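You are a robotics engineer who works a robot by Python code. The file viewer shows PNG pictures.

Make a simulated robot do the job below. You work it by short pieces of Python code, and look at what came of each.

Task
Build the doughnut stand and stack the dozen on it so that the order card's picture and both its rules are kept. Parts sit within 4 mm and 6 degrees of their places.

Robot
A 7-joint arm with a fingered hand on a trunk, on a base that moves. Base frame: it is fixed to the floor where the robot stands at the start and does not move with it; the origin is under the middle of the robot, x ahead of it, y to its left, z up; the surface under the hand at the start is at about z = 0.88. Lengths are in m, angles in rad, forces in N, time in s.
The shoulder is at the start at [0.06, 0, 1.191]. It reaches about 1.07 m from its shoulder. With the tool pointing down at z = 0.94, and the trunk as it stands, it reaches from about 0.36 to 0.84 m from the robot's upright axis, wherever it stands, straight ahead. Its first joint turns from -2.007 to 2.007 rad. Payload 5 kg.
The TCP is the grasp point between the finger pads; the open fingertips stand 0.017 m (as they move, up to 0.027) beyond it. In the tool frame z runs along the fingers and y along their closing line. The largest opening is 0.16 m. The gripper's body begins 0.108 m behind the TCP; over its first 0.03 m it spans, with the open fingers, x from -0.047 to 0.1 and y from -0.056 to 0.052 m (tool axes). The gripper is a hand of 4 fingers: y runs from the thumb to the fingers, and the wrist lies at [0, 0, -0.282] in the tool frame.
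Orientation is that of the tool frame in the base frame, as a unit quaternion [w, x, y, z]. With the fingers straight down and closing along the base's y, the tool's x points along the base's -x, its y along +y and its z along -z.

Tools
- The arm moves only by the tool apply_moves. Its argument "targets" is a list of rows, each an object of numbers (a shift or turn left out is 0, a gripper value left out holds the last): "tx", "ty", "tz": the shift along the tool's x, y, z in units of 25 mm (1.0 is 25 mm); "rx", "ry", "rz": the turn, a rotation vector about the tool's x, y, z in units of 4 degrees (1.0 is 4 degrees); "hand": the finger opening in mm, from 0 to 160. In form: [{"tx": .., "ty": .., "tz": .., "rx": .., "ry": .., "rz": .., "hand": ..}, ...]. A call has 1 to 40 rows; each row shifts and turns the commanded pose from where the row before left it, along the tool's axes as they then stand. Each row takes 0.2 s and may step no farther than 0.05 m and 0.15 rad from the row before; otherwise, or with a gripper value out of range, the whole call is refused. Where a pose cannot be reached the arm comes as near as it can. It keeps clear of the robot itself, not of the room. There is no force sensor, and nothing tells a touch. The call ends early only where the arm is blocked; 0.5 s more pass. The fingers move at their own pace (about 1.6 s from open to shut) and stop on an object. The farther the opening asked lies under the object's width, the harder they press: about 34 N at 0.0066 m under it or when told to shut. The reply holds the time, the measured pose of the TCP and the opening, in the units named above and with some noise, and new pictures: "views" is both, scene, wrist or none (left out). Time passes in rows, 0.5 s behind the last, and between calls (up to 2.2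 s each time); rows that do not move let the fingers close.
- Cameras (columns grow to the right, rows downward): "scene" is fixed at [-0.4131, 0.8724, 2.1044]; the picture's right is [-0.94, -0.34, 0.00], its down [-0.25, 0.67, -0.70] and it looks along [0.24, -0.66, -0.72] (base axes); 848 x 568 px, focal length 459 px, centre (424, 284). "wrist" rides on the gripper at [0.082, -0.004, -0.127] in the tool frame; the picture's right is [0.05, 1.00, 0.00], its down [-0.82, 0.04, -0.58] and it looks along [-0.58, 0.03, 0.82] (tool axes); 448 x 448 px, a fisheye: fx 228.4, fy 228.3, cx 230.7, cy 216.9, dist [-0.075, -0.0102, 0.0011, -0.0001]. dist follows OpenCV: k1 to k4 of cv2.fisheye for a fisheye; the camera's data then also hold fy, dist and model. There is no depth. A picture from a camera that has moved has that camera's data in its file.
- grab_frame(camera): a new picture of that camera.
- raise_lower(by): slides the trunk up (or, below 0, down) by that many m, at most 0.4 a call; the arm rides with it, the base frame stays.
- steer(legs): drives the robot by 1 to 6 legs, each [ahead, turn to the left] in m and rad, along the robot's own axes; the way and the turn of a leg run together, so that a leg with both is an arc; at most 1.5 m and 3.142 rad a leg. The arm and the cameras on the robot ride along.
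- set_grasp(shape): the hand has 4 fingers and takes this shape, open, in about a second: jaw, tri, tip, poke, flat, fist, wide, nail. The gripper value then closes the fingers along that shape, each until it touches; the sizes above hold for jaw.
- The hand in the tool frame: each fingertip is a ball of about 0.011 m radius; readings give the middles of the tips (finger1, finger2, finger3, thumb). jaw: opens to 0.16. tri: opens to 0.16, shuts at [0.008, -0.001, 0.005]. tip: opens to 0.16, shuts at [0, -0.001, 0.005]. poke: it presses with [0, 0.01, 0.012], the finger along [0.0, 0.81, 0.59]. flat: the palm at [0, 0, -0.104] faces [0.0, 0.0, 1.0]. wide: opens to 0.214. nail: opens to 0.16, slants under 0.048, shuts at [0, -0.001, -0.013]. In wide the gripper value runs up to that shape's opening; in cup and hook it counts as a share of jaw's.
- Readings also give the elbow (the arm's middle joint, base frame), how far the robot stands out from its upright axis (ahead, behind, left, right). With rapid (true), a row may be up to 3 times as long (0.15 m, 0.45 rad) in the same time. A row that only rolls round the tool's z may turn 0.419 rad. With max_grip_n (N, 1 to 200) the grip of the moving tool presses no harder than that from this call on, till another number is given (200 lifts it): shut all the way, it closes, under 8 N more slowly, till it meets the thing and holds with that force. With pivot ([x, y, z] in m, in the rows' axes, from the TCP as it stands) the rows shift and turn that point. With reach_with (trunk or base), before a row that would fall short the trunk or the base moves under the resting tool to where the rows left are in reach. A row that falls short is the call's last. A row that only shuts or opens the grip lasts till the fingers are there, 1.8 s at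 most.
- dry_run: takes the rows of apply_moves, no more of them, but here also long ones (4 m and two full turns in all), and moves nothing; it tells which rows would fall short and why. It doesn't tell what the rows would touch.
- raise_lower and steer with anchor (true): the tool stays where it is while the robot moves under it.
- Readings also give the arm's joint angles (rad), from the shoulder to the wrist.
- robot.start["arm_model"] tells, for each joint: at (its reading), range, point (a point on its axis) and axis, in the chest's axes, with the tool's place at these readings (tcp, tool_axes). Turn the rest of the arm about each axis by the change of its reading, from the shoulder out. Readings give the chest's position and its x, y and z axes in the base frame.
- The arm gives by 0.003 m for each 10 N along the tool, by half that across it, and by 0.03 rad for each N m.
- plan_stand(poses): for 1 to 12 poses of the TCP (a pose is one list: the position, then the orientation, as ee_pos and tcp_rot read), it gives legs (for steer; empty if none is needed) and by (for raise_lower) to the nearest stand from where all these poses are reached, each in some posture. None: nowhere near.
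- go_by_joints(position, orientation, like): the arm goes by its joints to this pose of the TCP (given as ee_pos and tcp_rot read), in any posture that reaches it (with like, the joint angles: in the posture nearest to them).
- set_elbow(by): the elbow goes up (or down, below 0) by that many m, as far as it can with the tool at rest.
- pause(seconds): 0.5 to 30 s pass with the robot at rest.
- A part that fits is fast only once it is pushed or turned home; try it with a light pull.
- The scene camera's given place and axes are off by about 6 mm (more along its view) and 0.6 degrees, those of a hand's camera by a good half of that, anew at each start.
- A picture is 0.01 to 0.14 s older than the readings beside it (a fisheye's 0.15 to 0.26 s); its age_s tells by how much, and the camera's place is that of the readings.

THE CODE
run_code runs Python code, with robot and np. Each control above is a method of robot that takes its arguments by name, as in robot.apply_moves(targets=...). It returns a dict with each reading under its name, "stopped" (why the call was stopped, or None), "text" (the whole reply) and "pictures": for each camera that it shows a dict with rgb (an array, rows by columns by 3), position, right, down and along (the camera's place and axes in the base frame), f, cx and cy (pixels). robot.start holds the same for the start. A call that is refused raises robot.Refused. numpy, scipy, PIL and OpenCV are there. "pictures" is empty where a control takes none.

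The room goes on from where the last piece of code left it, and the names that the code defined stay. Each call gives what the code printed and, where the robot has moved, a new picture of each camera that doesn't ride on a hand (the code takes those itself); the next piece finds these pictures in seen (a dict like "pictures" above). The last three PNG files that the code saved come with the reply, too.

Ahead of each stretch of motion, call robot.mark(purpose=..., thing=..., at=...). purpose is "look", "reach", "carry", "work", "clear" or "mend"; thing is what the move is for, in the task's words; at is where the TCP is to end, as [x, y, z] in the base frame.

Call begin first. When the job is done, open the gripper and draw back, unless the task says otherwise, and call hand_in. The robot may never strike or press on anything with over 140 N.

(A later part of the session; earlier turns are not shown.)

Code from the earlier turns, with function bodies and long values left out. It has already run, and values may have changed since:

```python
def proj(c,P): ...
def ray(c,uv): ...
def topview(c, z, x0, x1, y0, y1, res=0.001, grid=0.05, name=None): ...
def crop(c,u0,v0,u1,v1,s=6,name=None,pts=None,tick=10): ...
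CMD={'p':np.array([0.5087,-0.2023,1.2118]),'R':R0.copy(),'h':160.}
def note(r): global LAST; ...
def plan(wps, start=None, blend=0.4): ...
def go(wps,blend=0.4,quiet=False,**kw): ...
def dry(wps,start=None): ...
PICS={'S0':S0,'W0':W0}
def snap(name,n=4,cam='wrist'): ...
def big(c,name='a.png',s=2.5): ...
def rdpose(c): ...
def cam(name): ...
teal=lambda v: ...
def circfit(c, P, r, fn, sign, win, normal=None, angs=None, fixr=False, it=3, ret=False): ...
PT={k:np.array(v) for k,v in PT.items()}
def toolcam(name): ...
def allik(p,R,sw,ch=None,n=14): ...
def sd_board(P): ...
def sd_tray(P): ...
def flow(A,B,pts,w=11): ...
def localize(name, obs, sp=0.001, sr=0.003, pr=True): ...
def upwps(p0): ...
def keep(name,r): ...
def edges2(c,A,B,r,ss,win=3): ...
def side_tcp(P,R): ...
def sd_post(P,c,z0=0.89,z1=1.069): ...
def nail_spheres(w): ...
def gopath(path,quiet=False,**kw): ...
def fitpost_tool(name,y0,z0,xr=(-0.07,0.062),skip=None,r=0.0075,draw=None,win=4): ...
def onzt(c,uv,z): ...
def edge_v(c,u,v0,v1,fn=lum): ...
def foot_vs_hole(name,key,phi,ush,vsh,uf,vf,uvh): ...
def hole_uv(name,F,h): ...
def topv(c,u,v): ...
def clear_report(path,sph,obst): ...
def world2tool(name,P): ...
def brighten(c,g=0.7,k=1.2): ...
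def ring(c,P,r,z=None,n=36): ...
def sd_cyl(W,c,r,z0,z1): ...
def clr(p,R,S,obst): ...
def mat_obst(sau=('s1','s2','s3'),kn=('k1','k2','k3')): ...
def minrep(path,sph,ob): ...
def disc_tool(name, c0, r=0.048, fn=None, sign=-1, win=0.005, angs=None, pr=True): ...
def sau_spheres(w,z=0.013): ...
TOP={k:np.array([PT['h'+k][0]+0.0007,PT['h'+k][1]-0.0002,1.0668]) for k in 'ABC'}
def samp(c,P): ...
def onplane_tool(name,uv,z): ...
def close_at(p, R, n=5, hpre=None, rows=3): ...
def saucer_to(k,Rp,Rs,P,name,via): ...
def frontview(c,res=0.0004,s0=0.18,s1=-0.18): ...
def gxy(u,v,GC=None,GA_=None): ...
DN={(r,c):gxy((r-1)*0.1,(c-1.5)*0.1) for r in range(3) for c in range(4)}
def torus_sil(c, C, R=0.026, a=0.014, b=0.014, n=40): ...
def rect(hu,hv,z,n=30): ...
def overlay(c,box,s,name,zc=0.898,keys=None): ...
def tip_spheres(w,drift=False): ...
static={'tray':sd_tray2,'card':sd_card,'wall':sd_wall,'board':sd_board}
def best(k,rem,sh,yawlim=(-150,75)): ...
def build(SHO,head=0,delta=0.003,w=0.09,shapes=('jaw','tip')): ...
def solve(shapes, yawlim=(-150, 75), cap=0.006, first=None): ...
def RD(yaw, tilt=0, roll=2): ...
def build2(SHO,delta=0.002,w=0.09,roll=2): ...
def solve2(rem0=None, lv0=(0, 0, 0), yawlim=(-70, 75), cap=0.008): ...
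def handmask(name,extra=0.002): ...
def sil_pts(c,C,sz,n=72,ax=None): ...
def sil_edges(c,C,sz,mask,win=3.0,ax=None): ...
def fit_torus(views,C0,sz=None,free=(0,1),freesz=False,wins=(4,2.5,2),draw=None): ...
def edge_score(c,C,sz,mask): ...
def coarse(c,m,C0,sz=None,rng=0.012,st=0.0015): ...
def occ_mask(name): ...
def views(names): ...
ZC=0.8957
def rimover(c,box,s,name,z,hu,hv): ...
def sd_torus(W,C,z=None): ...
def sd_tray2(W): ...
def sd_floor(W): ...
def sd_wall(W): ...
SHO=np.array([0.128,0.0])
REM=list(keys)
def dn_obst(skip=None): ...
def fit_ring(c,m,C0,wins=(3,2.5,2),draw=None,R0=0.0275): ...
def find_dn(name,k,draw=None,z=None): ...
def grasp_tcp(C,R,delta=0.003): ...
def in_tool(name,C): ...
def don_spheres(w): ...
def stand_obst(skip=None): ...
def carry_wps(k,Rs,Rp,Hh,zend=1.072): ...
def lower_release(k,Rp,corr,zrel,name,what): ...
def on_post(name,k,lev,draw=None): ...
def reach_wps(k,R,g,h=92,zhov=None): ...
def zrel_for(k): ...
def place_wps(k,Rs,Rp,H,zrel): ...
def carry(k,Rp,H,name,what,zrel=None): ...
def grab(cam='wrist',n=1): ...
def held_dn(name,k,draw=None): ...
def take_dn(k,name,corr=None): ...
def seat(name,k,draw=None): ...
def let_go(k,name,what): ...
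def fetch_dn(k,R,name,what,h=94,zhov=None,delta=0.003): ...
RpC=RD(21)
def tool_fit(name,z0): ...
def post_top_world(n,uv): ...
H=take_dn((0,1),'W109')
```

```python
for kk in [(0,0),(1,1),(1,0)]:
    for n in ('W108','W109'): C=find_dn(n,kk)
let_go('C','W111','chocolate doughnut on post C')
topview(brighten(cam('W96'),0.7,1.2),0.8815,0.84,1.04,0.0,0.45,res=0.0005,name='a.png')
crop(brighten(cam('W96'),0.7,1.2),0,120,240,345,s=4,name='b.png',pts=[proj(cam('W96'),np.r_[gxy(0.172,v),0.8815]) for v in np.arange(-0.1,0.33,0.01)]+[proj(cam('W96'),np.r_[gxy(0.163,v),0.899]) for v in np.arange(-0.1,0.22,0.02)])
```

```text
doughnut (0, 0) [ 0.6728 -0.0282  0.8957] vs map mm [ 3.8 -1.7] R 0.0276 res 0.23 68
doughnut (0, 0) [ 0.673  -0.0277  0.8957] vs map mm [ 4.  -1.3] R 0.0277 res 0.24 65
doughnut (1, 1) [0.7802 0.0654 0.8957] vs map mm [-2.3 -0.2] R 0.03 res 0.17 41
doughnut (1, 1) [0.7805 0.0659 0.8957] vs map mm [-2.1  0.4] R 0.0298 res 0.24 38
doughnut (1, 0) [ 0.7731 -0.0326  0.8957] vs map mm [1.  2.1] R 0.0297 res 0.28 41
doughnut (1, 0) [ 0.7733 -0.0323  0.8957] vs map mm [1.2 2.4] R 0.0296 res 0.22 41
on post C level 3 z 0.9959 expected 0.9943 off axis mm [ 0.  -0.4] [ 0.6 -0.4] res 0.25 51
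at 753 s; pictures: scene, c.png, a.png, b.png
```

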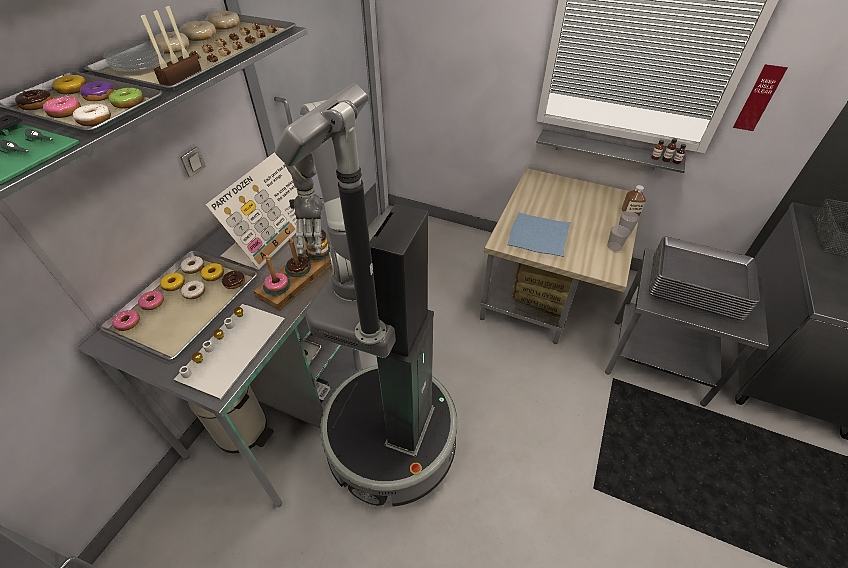

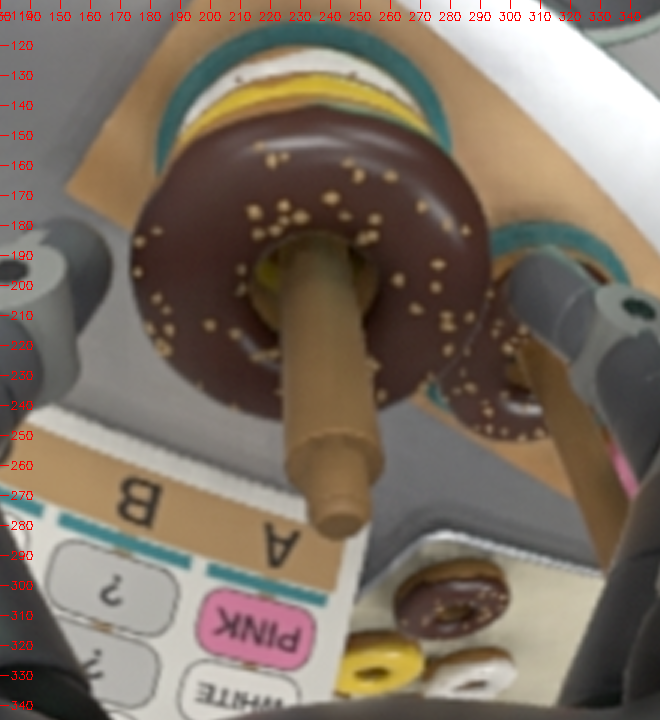

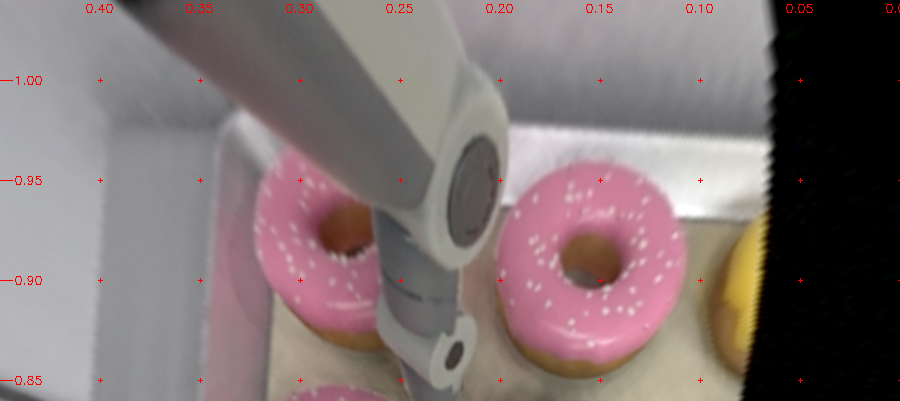

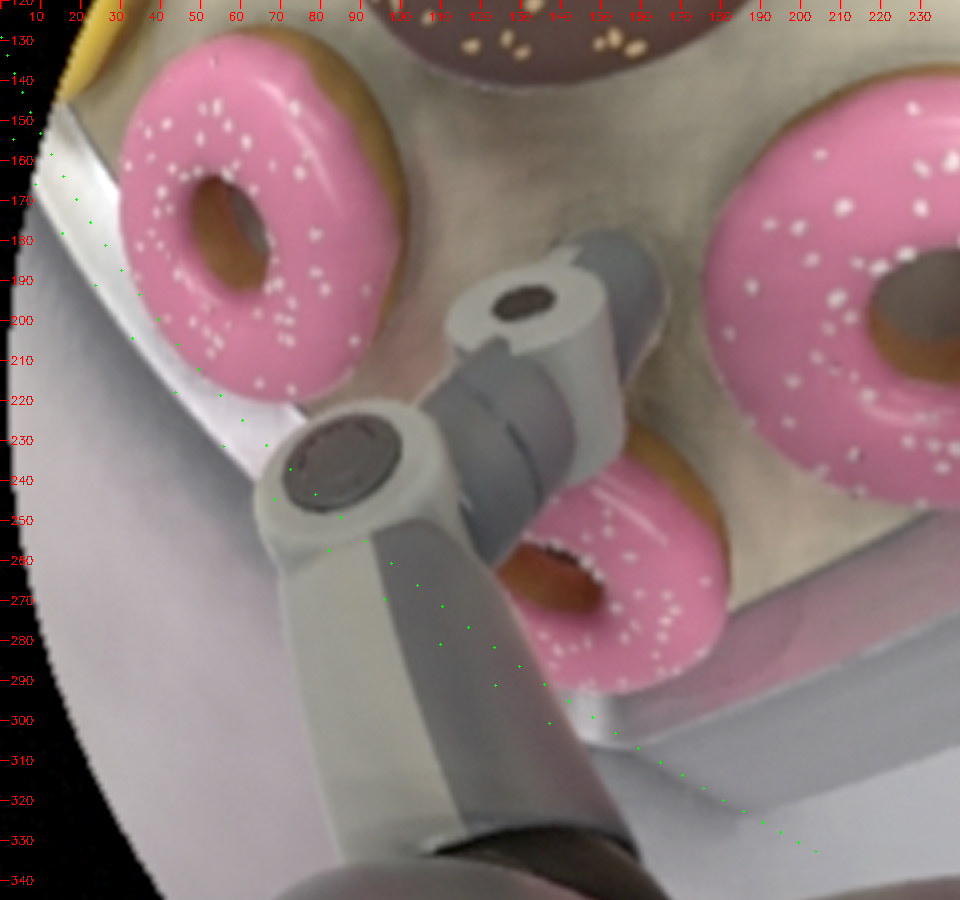

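```python
def sd_wall(W): return (0.973-0.052*(0.37-W[:,1]))-W[:,0]
static['wall']=sd_wall
DN[0,0]=np.array([0.6727,-0.0275]); DN[1,1]=np.array([0.7805,0.066]); DN[1,0]=np.array([0.7725,-0.0335]); DN[2,3]=np.array([0.8975,0.2645]); DN[2,1]=np.array([0.8790,0.0605])
def opt_pose(k,rem,yaws=range(-70,66,5),w=0.091,dmax=0.774,top=4,deltas=(0.003,0.005)):
    S,Sd=tip_spheres(w),tip_spheres(0.078,True)[-20:]
    ob=dict(static); ob['floor']=lambda W:sd_floor(W)+0.005
    for j in rem:
        if j!=k: ob['d%d%d'%j]=(lambda W,j=j: sd_torus(W,DN[j]))
    out=[]
    for yaw in yaws:
        for roll in (0,2,4):
            for delta in deltas:
                for tilt in (0,2,4,6,8,10,12,14,17,20):
                    R=RD(yaw,tilt,roll); p=grasp_tcp(DN[k],R,delta); wr=p-0.282*R[:,2]
                    if np.linalg.norm(wr[:2]-SHO)>dmax: continue
                    a=clr(p,R,S,ob); b={kk+'*':v+0.003 for kk,v in clr(p,R,Sd,ob).items()}; a.update(b)
                    m=min(a,key=a.get); out.append((round(a[m]*1000,1),m,yaw,tilt,roll,delta))
                    if tilt>=6 or a[m]>0.008: break
    out.sort(key=lambda t:-(min(t[0],8)-0.02*abs(t[2]-28)-0.05*t[3]-300*(t[5]-0.003)-0.1*abs(t[4]-2)))
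    return out[:top]
print(REM)
print('23 first',opt_pose((2,3),REM,range(10,66,5)))
print('22 first',opt_pose((2,2),REM,range(10,66,5)))
rem=[j for j in REM if j!=(2,2)]
print('23 after 22',opt_pose((2,3),rem,range(10,66,5)))
rem=[j for j in REM if j not in((2,2),(2,3),(1,1))]
print('21',opt_pose((2,1),rem,range(-30,66,5)))
print('10',opt_pose((1,0),rem))
print('20',opt_pose((2,0),[(1,0),(0,0)],range(10,66,5)))
print('20 alone',opt_pose((2,0),[(0,0)],range(10,66,5)))
print('10 with 00',opt_pose((1,0),[(0,0)]))
print('00',opt_pose((0,0),[]))
```

```text
[(0, 0), (1, 0), (1, 1), (2, 0), (2, 1), (2, 2), (2, 3)]
23 first [(-0.7, 'tray', 30, 10, 4, 0.005), (-0.6, 'tray*', 35, 10, 4, 0.005), (-1.6, 'tray', 30, 10, 4, 0.003), (-1.3, 'tray*', 40, 10, 2, 0.005)]
22 first [(4.7, 'tray', 35, 6, 4, 0.005), (4.3, 'd23*', 35, 4, 4, 0.005), (3.7, 'tray', 35, 6, 4, 0.003), (3.7, 'tray', 40, 2, 0, 0.005)]
23 after 22 [(-0.7, 'tray', 30, 10, 4, 0.005), (-0.6, 'tray*', 35, 10, 4, 0.005), (-1.6, 'tray', 30, 10, 4, 0.003), (-1.3, 'tray*', 40, 10, 2, 0.005)]
21 [(8.6, 'tray', 30, 0, 0, 0.003), (7.6, 'tray', 30, 0, 2, 0.003), (7.6, 'tray', 30, 2, 2, 0.003), (8.6, 'tray', 30, 0, 2, 0.005)]
10 [(5.2, 'tray', 40, 0, 0, 0.003), (4.9, 'card', 40, 2, 0, 0.003), (5.2, 'tray', 40, 0, 2, 0.005), (5.2, 'tray', 40, 2, 2, 0.005)]
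20 [(2.7, 'tray', 40, 0, 0, 0.005), (2.7, 'tray', 40, 2, 0, 0.005), (2.6, 'd10*', 40, 4, 0, 0.005), (1.7, 'tray', 40, 0, 0, 0.003)]
20 alone [(2.7, 'tray', 40, 0, 0, 0.005), (2.7, 'tray', 40, 2, 0, 0.005), (2.8, 'tray', 40, 4, 0, 0.005), (2.8, 'tray', 40, 6, 0, 0.005)]
10 with 00 [(9.1, 'tray', -55, 0, 0, 0.003), (8.1, 'd00', -60, 0, 0, 0.003), (7.7, 'floor', -55, 0, 2, 0.003), (7.7, 'floor', -55, 2, 2, 0.003)]
00 [(5.9, 'tray', 45, 2, 4, 0.005), (5.8, 'tray', 45, 0, 4, 0.005), (6.0, 'tray', 45, 4, 4, 0.005), (6.1, 'tray', 45, 6, 4, 0.005)]
at 753 s; pictures: none, as the robot has not moved
```

```python
Rd=RD(34,10,3.5)
g=grasp_tcp(DN[2,3],Rd,0.005)
wps=reach_wps((2,3),Rd,g,h=90,zhov=0.94)
print(dry(wps))
for k_,R_ in (('B',RD(30,10,3.5)),):
    for z in (1.118,0.977): print(z,allik(np.r_[TOP[k_][:2],z],R_,0.0) if False else '')
```

```text
every row is in reach
fingertips at the last pose, as now bent (base frame): [[0.807, 0.34, 0.95], [0.866, 0.31, 0.938], [0.851, 0.379, 0.967], [0.931, 0.215, 0.934]]
1.118 
0.977
at 753 s; pictures: scene
```

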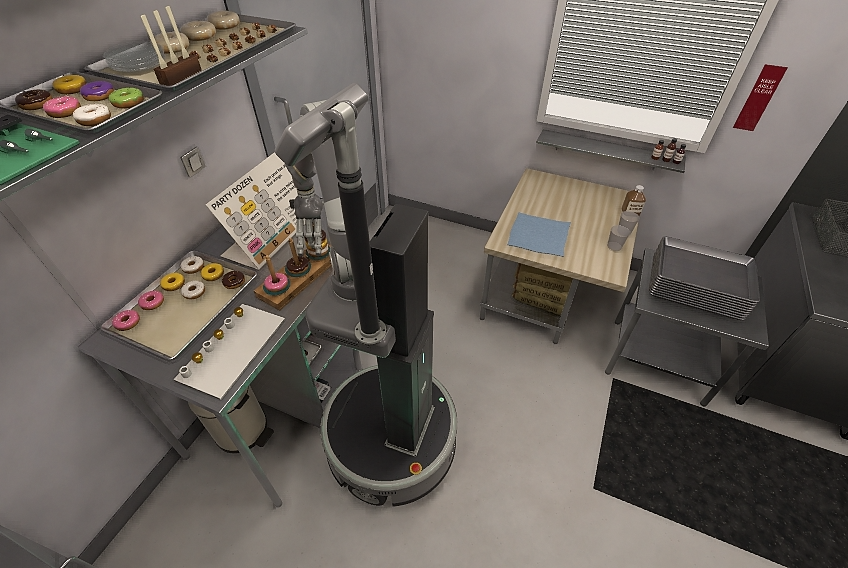

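```python
ob=dn_obst(); ob.update(stand_obst())
minrep(plan(wps),tip_spheres,ob)
robot.mark(purpose='reach',thing='pink doughnut',at=g.tolist())
go(wps); snap('W112',n=4); big(PICS['W112'],'b.png',2)
C=find_dn('W112',(2,3)); C22=find_dn('W112',(2,2))
c=cam('W112')
crop(brighten(c,0.8,1.05),130,90,350,290,s=5,name='a.png',pts=[proj(c,np.array(p)) for p in rect(0.163,0.216,0.897,80)]+[proj(c,np.array(p)) for p in rect(0.15,0.203,0.8815,60)]+list(proj(c,sil_pts(c,C,[0.0278,0.0135,0.0138],n=36)[0])))
```

```text
23 rows; {'stC': (3, 0), 'pB': (12, 0), 'wall': (15, 20), 'd23': (22, 20), 'tray': (26, 20), 'd22': (31, 20), 'pC': (36, 2)}
t 757.7 stopped None pos [0.8966 0.2642 0.942 ] err mm [-0.4  0.4  2. ] rot mrad [ 4.4  2.4 -1.2] w 0.0906
  q [-0.178, 1.279, 0.419, 0.555, -0.709, 1.415, -2.204] elbow [0.5002, 0.0844, 1.2668] chest [0.0682, 0.0001, 1.1914]
  tips [[0.0301, 0.1245, -0.0151], [-0.0003, 0.0559, 0.0058], [-0.0296, 0.1254, -0.0145], [-0.0001, -0.0581, 0.0036]]
doughnut (2, 3) [0.9009 0.2668 0.8957] vs map mm [3.4 2.3] R 0.0278 res 0.28 72
doughnut (2, 2) [0.8875 0.1604 0.8957] vs map mm [ 1.5 -1.4] R 0.0284 res 0.28 72
at 758 s; pictures: scene, b.png, a.png
```

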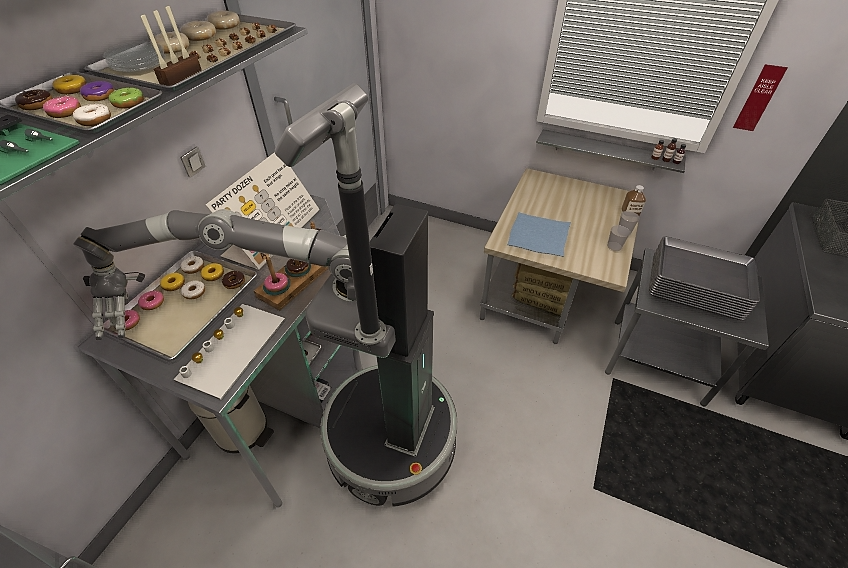

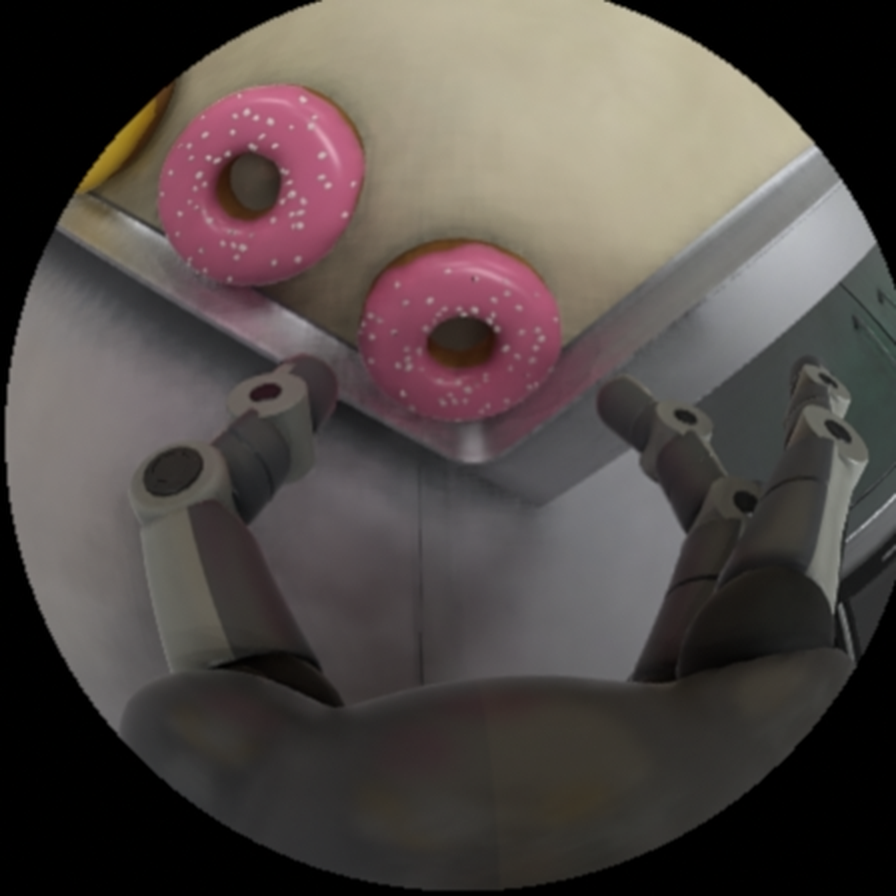

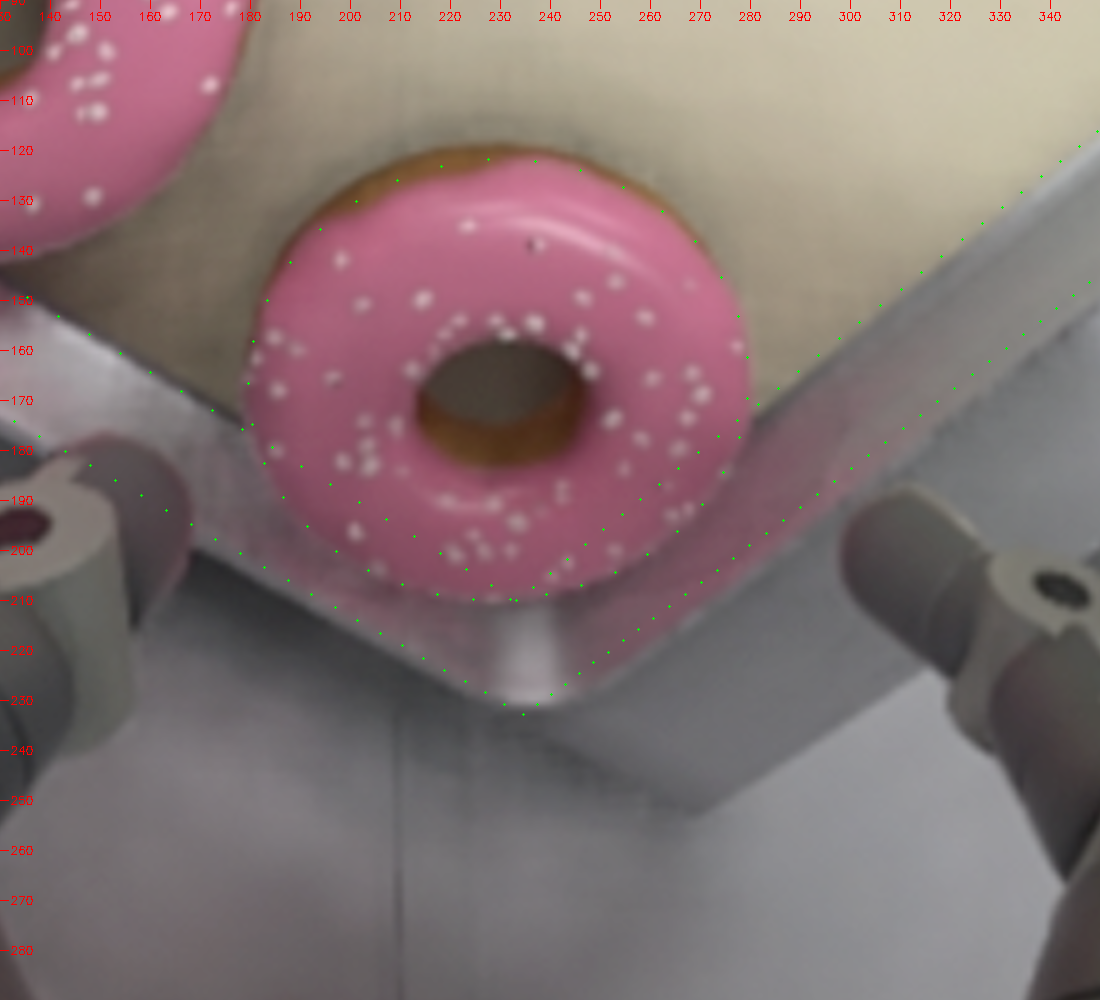

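```python
DN[2,3]=np.array([0.9000,0.2662]); DN[2,2]=np.array([0.8868,0.1607])
ob=dn_obst((2,3))
for yaw in (34,38,42,46):
  for tilt,roll in ((10,2),(10,3.5),(11,5)):
    R=RD(yaw,tilt,roll); p=grasp_tcp(DN[2,3],R,0.0055)+0.0015*R[:,0]
    S=tip_spheres(0.085); Wd=p+S[:,:3]@R.T; t=sd_tray2(Wd)-S[:,3]
    Sd=tip_spheres(0.078,True)[-20:]
    a=clr(p,R,S,ob); b=clr(p,R,Sd,ob)
    print(yaw,tilt,roll,'d',round(np.linalg.norm((p-0.282*R[:,2])[:2]-SHO),3),'finger',round(t[:18].min()*1000,1),'thumb',round(t[54:72].min()*1000,1),'idle',round(t[18:54].min()*1000,1),round(b['tray']*1000,1),'wall',round(a['wall']*1000),'d22',round(a['d22']*1000),'dz thumb/finger',round((Wd[54,2]-ZC)*1000,1),round((Wd[0,2]-ZC)*1000,1))
```

```text
34 10 2 d 0.77 finger 1.5 thumb 4.3 idle 12.7 -6.5 wall 15 d22 19 dz thumb/finger 3.8 6.1
34 10 3.5 d 0.772 finger 2.3 thumb 3.4 idle 14.7 -4.1 wall 14 d22 19 dz thumb/finger 2.4 7.5
34 11 5 d 0.77 finger 3.2 thumb 2.5 idle 16.2 -2.2 wall 14 d22 18 dz thumb/finger 1.0 8.8
38 10 2 d 0.772 finger 3.7 thumb 1.7 idle 8.7 -6.5 wall 11 d22 23 dz thumb/finger 3.8 6.1
38 10 3.5 d 0.775 finger 4.6 thumb 0.8 idle 11.3 -3.8 wall 9 d22 23 dz thumb/finger 2.4 7.5
38 11 5 d 0.773 finger 5.4 thumb -0.0 idle 13.3 -1.8 wall 9 d22 22 dz thumb/finger 1.0 8.8
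42 10 2 d 0.774 finger 6.0 thumb -0.8 idle 6.7 -2.3 wall 6 d22 27 dz thumb/finger 3.8 6.1
42 10 3.5 d 0.777 finger 6.9 thumb -1.6 idle 9.8 -0.3 wall 5 d22 27 dz thumb/finger 2.4 7.5
42 11 5 d 0.776 finger 7.8 thumb -2.5 idle 12.3 1.6 wall 5 d22 26 dz thumb/finger 1.0 8.8
46 10 2 d 0.776 finger 8.5 thumb -3.0 idle 7.1 3.2 wall 2 d22 31 dz thumb/finger 3.8 6.1
46 10 3.5 d 0.78 finger 9.4 thumb -3.9 idle 10.3 5.3 wall 1 d22 31 dz thumb/finger 2.4 7.5
46 11 5 d 0.779 finger 10.3 thumb -4.7 idle 13.0 6.8 wall 0 d22 30 dz thumb/finger 1.0 8.8
at 758 s; pictures: none, as the robot has not moved
```

```python
g=grasp_tcp(DN[2,3],Rd,0.0055)+0.001*np.r_[Rd[:2,0],0]
go([dict(p=g+[0,0,0.02],R=Rd,h=86,v=0.04),dict(p=g,R=Rd,h=86,v=0.04),dict(p=g,R=Rd,h=86,t=0.3)])
snap('W113',n=3); big(PICS['W113'],'b.png',2); held_dn('W113',(2,3),draw='a.png')
```

```text
t 759.4 stopped None pos [0.898  0.2641 0.9078] err mm [-0.6 -0.8  1.7] rot mrad [ 4.4  2.4 -1.2] w 0.0853
  q [-0.182, 1.326, 0.419, 0.546, -0.7, 1.367, -2.19] elbow [0.5025, 0.0841, 1.2498] chest [0.0682, 0.0, 1.1914]
  tips [[0.0295, 0.1217, -0.0123], [-0.001, 0.0528, 0.0059], [-0.0296, 0.1254, -0.0145], [-0.0005, -0.0562, 0.0042]]
in hand [ 1.3 -0.5 12.1] res 0.3 40
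at 759 s; pictures: scene, b.png, a.png
```

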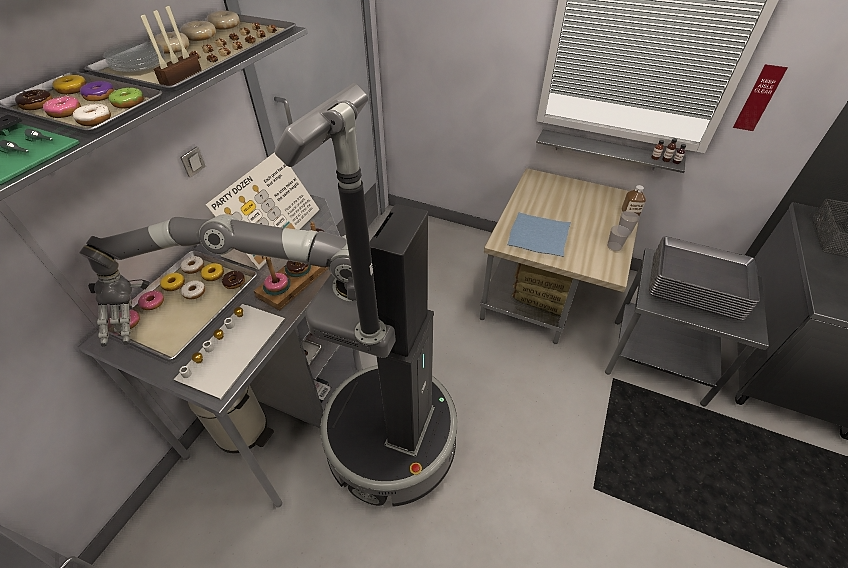

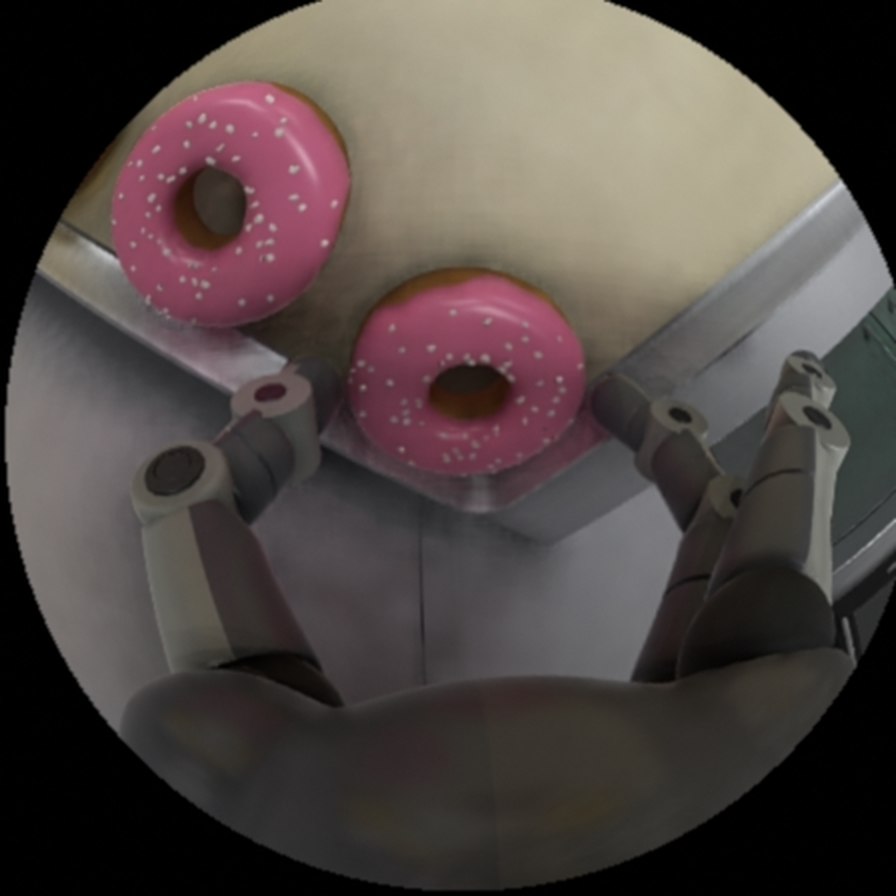

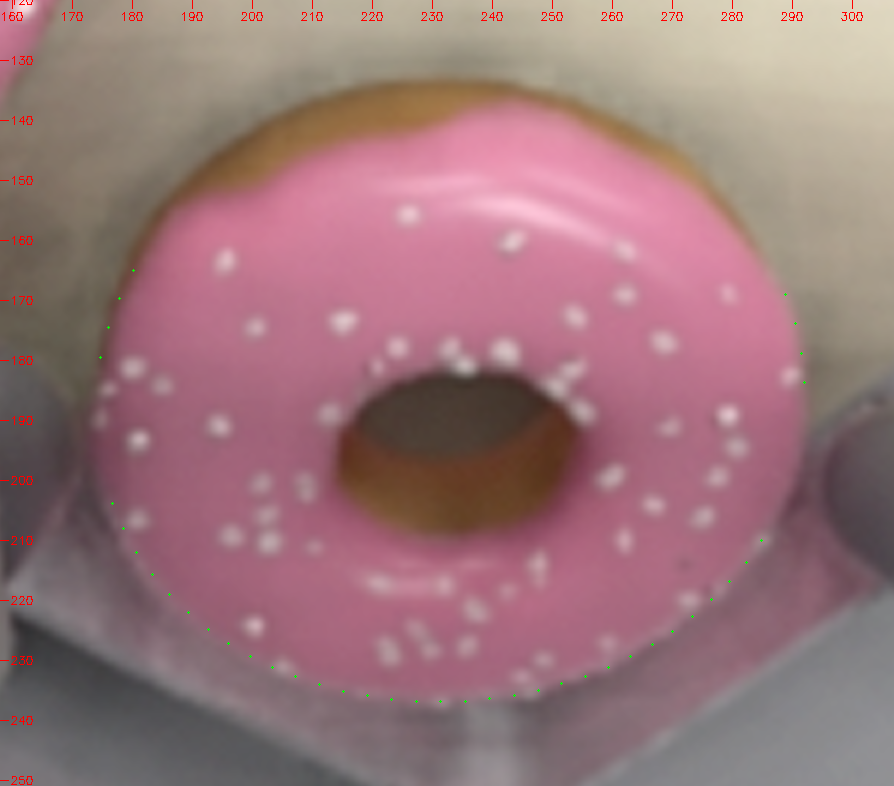

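```python
close_at(CMD['p']+[0,0,-0.0016],Rd,5,hpre=82,rows=4)
snap('W114',n=3); H=held_dn('W114',(2,3)); REM.remove((2,3))
RpB=RD(30,10,3.5)
robot.mark(purpose='carry',thing='pink doughnut to post B',at=[float(TOP['B'][0]),float(TOP['B'][1]),0.979])
pl=CMD['p']+[0,0,0.012]
go([dict(p=pl,R=Rd,h=0,v=0.03),dict(p=pl,R=Rd,h=0,t=0.4)])
snap('W115',n=3)
print(flow(PICS['W114'],PICS['W115'],np.array([[226,156],[196,165],[262,165],[228,226],[270,205],[200,212],[243,160]])))
big(PICS['W115'],'b.png',2)
wps=place_wps('B',Rd,RpB,H,0.9665+H[2]+0.002); print(dry(wps))
```

```text
t 761.7 stopped None pos [0.8977 0.2649 0.907 ] err mm [-0.9 -0.   2.5] rot mrad [ 5.9  4.7 -0.3] w 0.073
  q [-0.182, 1.33, 0.421, 0.541, -0.698, 1.37, -2.192] elbow [0.5013, 0.0845, 1.248] chest [0.0682, 0.0001, 1.1914]
  tips [[0.0304, 0.1042, 0.0003], [-0.0009, 0.0464, 0.0068], [-0.0303, 0.1006, 0.0018], [-0.0003, -0.0496, 0.0043]]
in hand [-1.2  0.3 11.8] res 0.2 33
t 763.0 stopped None pos [0.8983 0.2643 0.9174] err mm [-0.3 -0.6  0.9] rot mrad [ 4.4  2.4 -1.2] w 0.073
  q [-0.182, 1.316, 0.415, 0.539, -0.702, 1.388, -2.199] elbow [0.5027, 0.0868, 1.2552] chest [0.0684, 0.0001, 1.1914]
  tips [[0.0303, 0.1002, 0.0017], [-0.0009, 0.0464, 0.0068], [-0.0303, 0.1006, 0.0018], [-0.0003, -0.0496, 0.0043]]
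[[-0.105  -0.0476]
 [-0.5089 -0.5849]
 [ 0.3138  0.2084]
 [-0.0283  0.0225]
 [-0.126   0.0092]
 [-0.0281 -0.0228]
 [-0.0704 -0.0022]]
every row is in reach
fingertips at the last pose, as now bent (base frame): [[0.377, -0.072, 0.979], [0.43, -0.103, 0.977], [0.427, -0.041, 0.99], [0.479, -0.185, 0.973]]
at 763 s; pictures: scene, b.png
```

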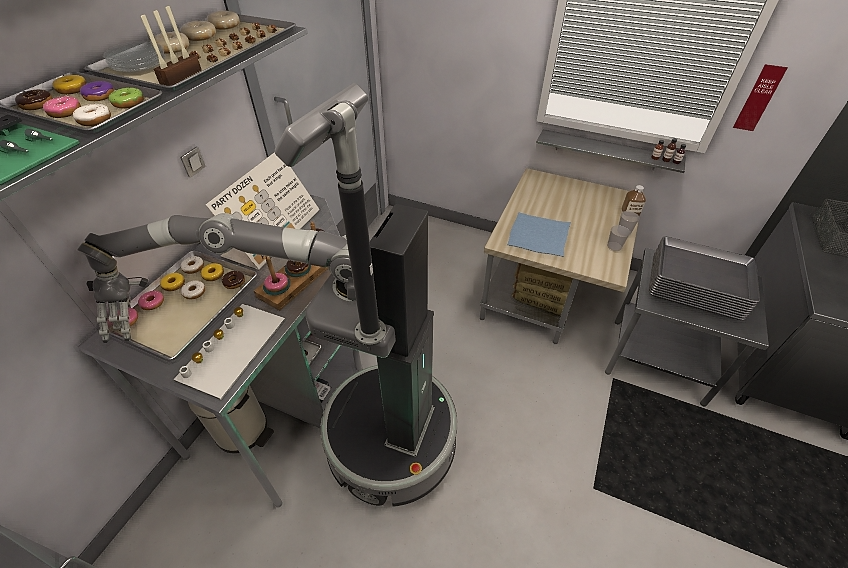

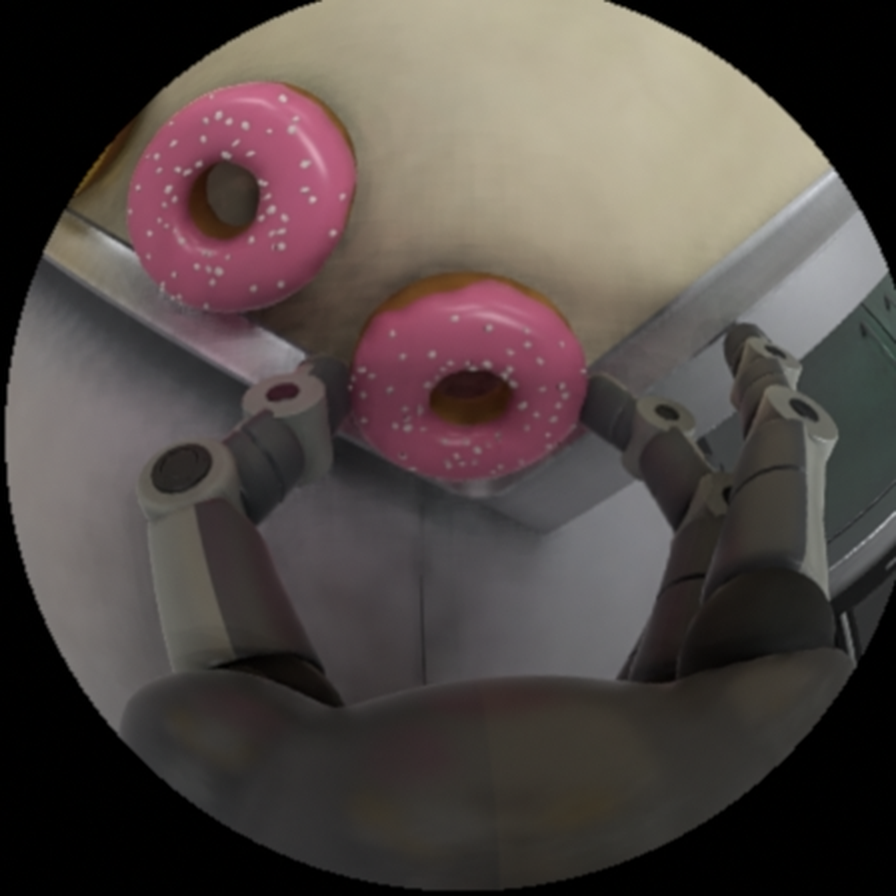

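```python
H=np.array([-0.0006,0.0003,0.011])
carry('B',RpB,H,'W116','pink doughnut to post B',zrel=0.9665+0.011+0.002)
```

```text
31 rows; {'pB': (3, 22), 'stC': (11, 29), 'tray': (12, 0), 'wall': (14, 0), 'pC': (19, 29), 'd22': (26, 0), 'stA': (27, 29)}
t 771.3 stopped None pos [ 0.4537 -0.1426  0.9786] err mm [ 0.   0.3 -0.9] rot mrad [ 0.7 -1.2 -2.5] w 0.0729
  q [-1.58, -0.311, -2.065, 2.419, -0.333, 0.627, -2.625] elbow [0.1645, -0.1351, 1.5528] chest [0.0683, -0.0001, 1.1918]
  tips [[0.0303, 0.1002, 0.0017], [-0.0009, 0.0464, 0.0068], [-0.0303, 0.1006, 0.0018], [-0.0003, -0.0496, 0.0043]]
at 771 s; pictures: scene, a.png
```

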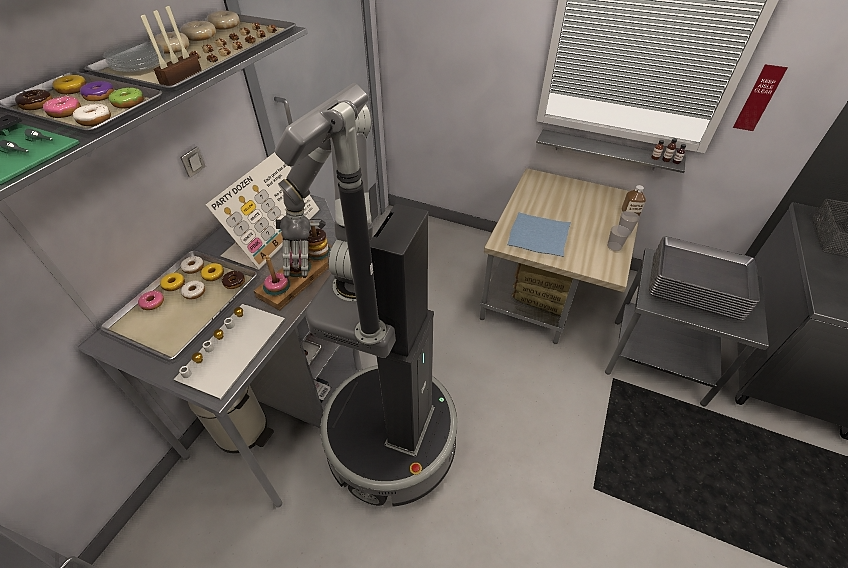

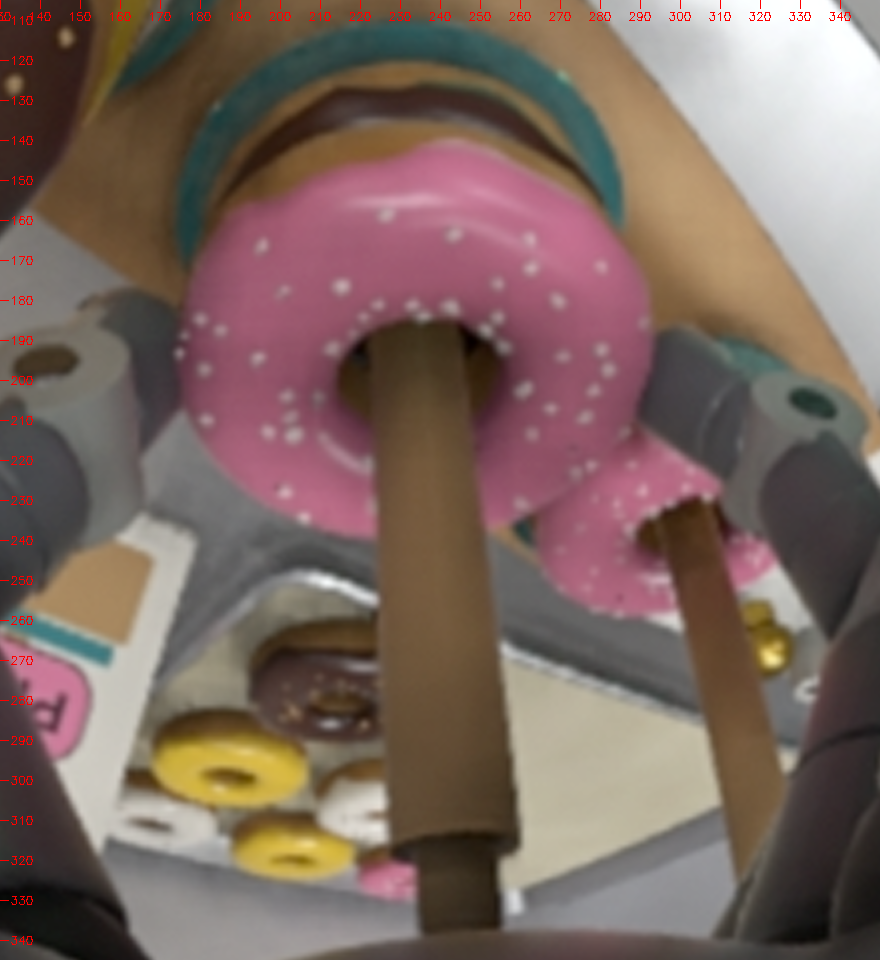

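```python
let_go('B','W117','pink doughnut on post B')
Rd=RD(40); g=grasp_tcp(DN[1,1],Rd)
wps=reach_wps((1,1),Rd,g,h=94)
ob=dn_obst(); ob.update(stand_obst())
minrep(plan(wps),tip_spheres,ob)
print(dry(wps))
print(LAST['text'])
```

```text
on post B level 2 z 0.9688 expected 0.9663 off axis mm [-1.  -1.4] [-0.  -0.8] res 0.39 52
20 rows; {'floor': (3, 18), 'stB': (4, 0), 'd11': (7, 18), 'stC': (13, 0), 'd10': (18, 18), 'd21': (20, 18), 'd20': (24, 18)}
every row is in reach
fingertips at the last pose, as now bent (base frame): [[0.68, 0.139, 0.92], [0.744, 0.109, 0.9], [0.724, 0.18, 0.923], [0.817, 0.022, 0.898]]
time_s: 772.8
ee_pos: [0.4536, -0.1426, 0.9788]
tcp_rot: [0.077, -0.259, 0.961, 0.052]
grip_width: 0.0918
shape: tip
fingertips: [[0.0299, 0.1211, -0.011], [0.0001, 0.0566, 0.006], [-0.0294, 0.1243, -0.0146], [0.0004, -0.0584, 0.0041]]
joint angles: [-1.578, -0.309, -2.065, 2.419, -0.333, 0.628, -2.627]
elbow: [0.1622, -0.1357, 1.556]
joints allow a turn about the tool's z of: [5.934, -0.349]
trunk travel left (down, up): [-0.801, 0.189]
robot x, y, heading: [0.0645, -0.0025, -0.001]
stands out: [0.44, 0.302, 0.345, 0.345]
chest position: [0.0682, -0.0001, 1.1918]
chest axes: [[1.0, -0.0004, 0.0], [0.0004, 1.0, 0.0], [0.0, 0.0, 1.0]]
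at 773 s; pictures: scene, c.png
```

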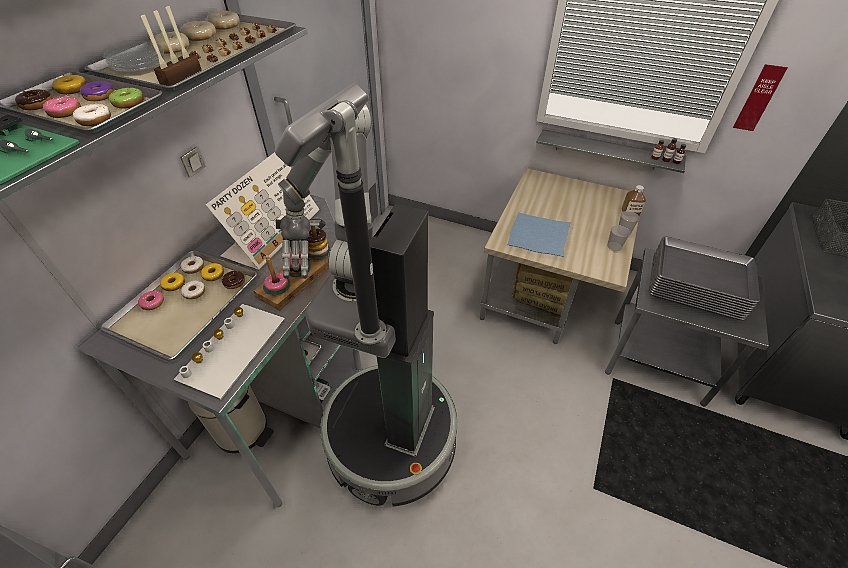

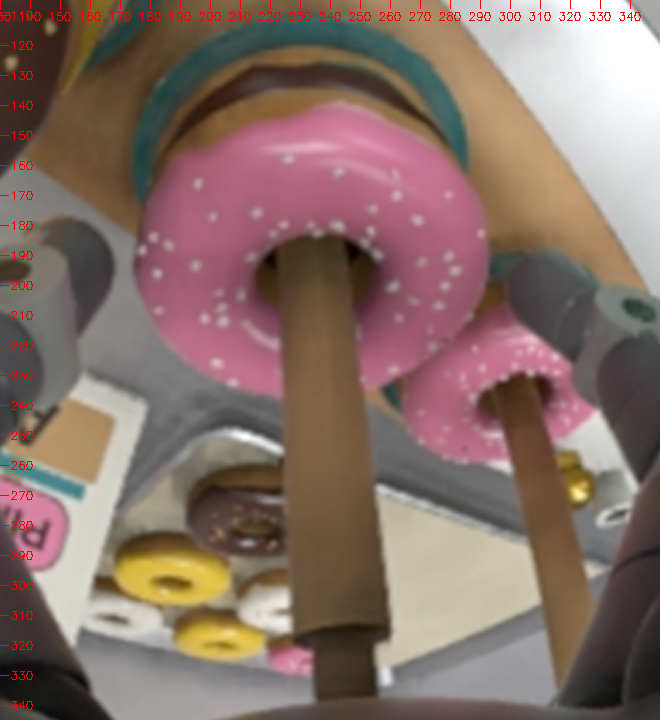

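```python
robot.mark(purpose='reach',thing='white doughnut',at=g.tolist())
go(wps[:3]); print(LAST['text'])
```

```text
t 776.1 stopped None pos [ 0.6049 -0.0468  1.1083] err mm [-1.3 -1.3  0.3] rot mrad [11.1 -0.3 -1.3] w 0.0929
  q [-0.599, 0.29, -0.869, 1.927, 0.042, 1.218, -2.964] elbow [0.2548, 0.0507, 1.554] chest [0.068, -0.0001, 1.1918]
  tips [[0.0302, 0.1188, -0.0101], [0.0006, 0.0572, 0.0064], [-0.0306, 0.1234, -0.0154], [0.0002, -0.0587, 0.0041]]
time_s: 776.1
ee_pos: [0.6049, -0.0468, 1.1083]
tcp_rot: [0.036, -0.302, 0.952, 0.039]
grip_width: 0.0929
shape: tip
fingertips: [[0.0302, 0.1188, -0.0101], [0.0006, 0.0572, 0.0064], [-0.0306, 0.1234, -0.0154], [0.0002, -0.0587, 0.0041]]
joint angles: [-0.599, 0.29, -0.869, 1.927, 0.042, 1.218, -2.964]
elbow: [0.2548, 0.0507, 1.554]
joints allow a turn about the tool's z of: [6.283, -0.175]
trunk travel left (down, up): [-0.801, 0.189]
robot x, y, heading: [0.0644, -0.0025, -0.001]
stands out: [0.602, 0.302, 0.345, 0.345]
chest position: [0.068, -0.0001, 1.1918]
chest axes: [[1.0, -0.0005, 0.0001], [0.0005, 1.0, 0.0001], [-0.0001, -0.0001, 1.0]]
at 776 s; pictures: scene
```

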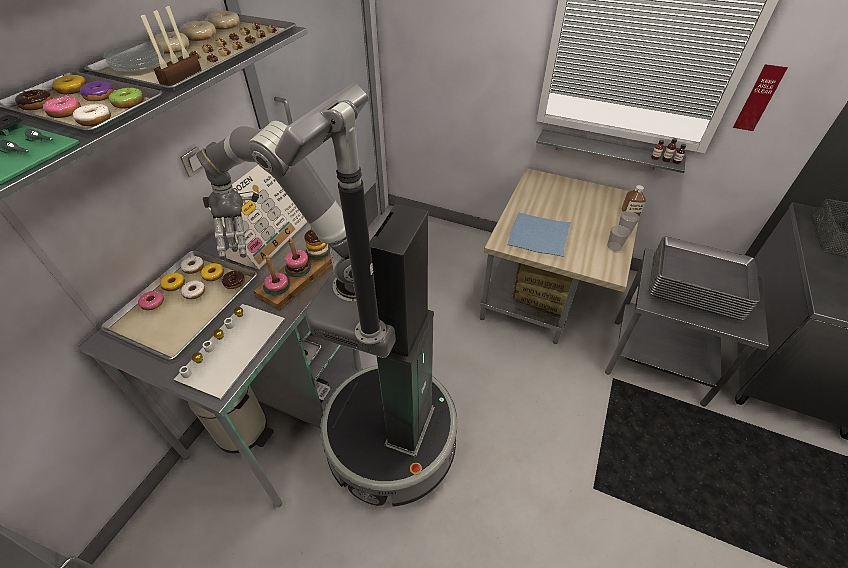

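```python
print(dry(wps[3:]))
go(wps[3:]); snap('W118',n=3); big(PICS['W118'],'b.png',2); held_dn('W118',(1,1))
```

```text
every row is in reach
fingertips at the last pose, as now bent (base frame): [[0.682, 0.138, 0.919], [0.744, 0.11, 0.901], [0.724, 0.18, 0.924], [0.818, 0.021, 0.898]]
t 778.8 stopped None pos [0.7794 0.0668 0.9047] err mm [-1.2  0.9  1. ] rot mrad [10.  -0.5 -2.2] w 0.0929
  q [-0.358, 0.953, -0.443, 1.339, 0.173, 1.143, -2.784] elbow [0.4489, 0.1013, 1.3848] chest [0.0683, 0.0, 1.1912]
  tips [[0.0302, 0.1188, -0.0101], [0.0006, 0.0572, 0.0064], [-0.0306, 0.1234, -0.0154], [0.0002, -0.0587, 0.0041]]
in hand [-0.2  2.   9.1] res 0.3 44
at 779 s; pictures: scene, b.png
```

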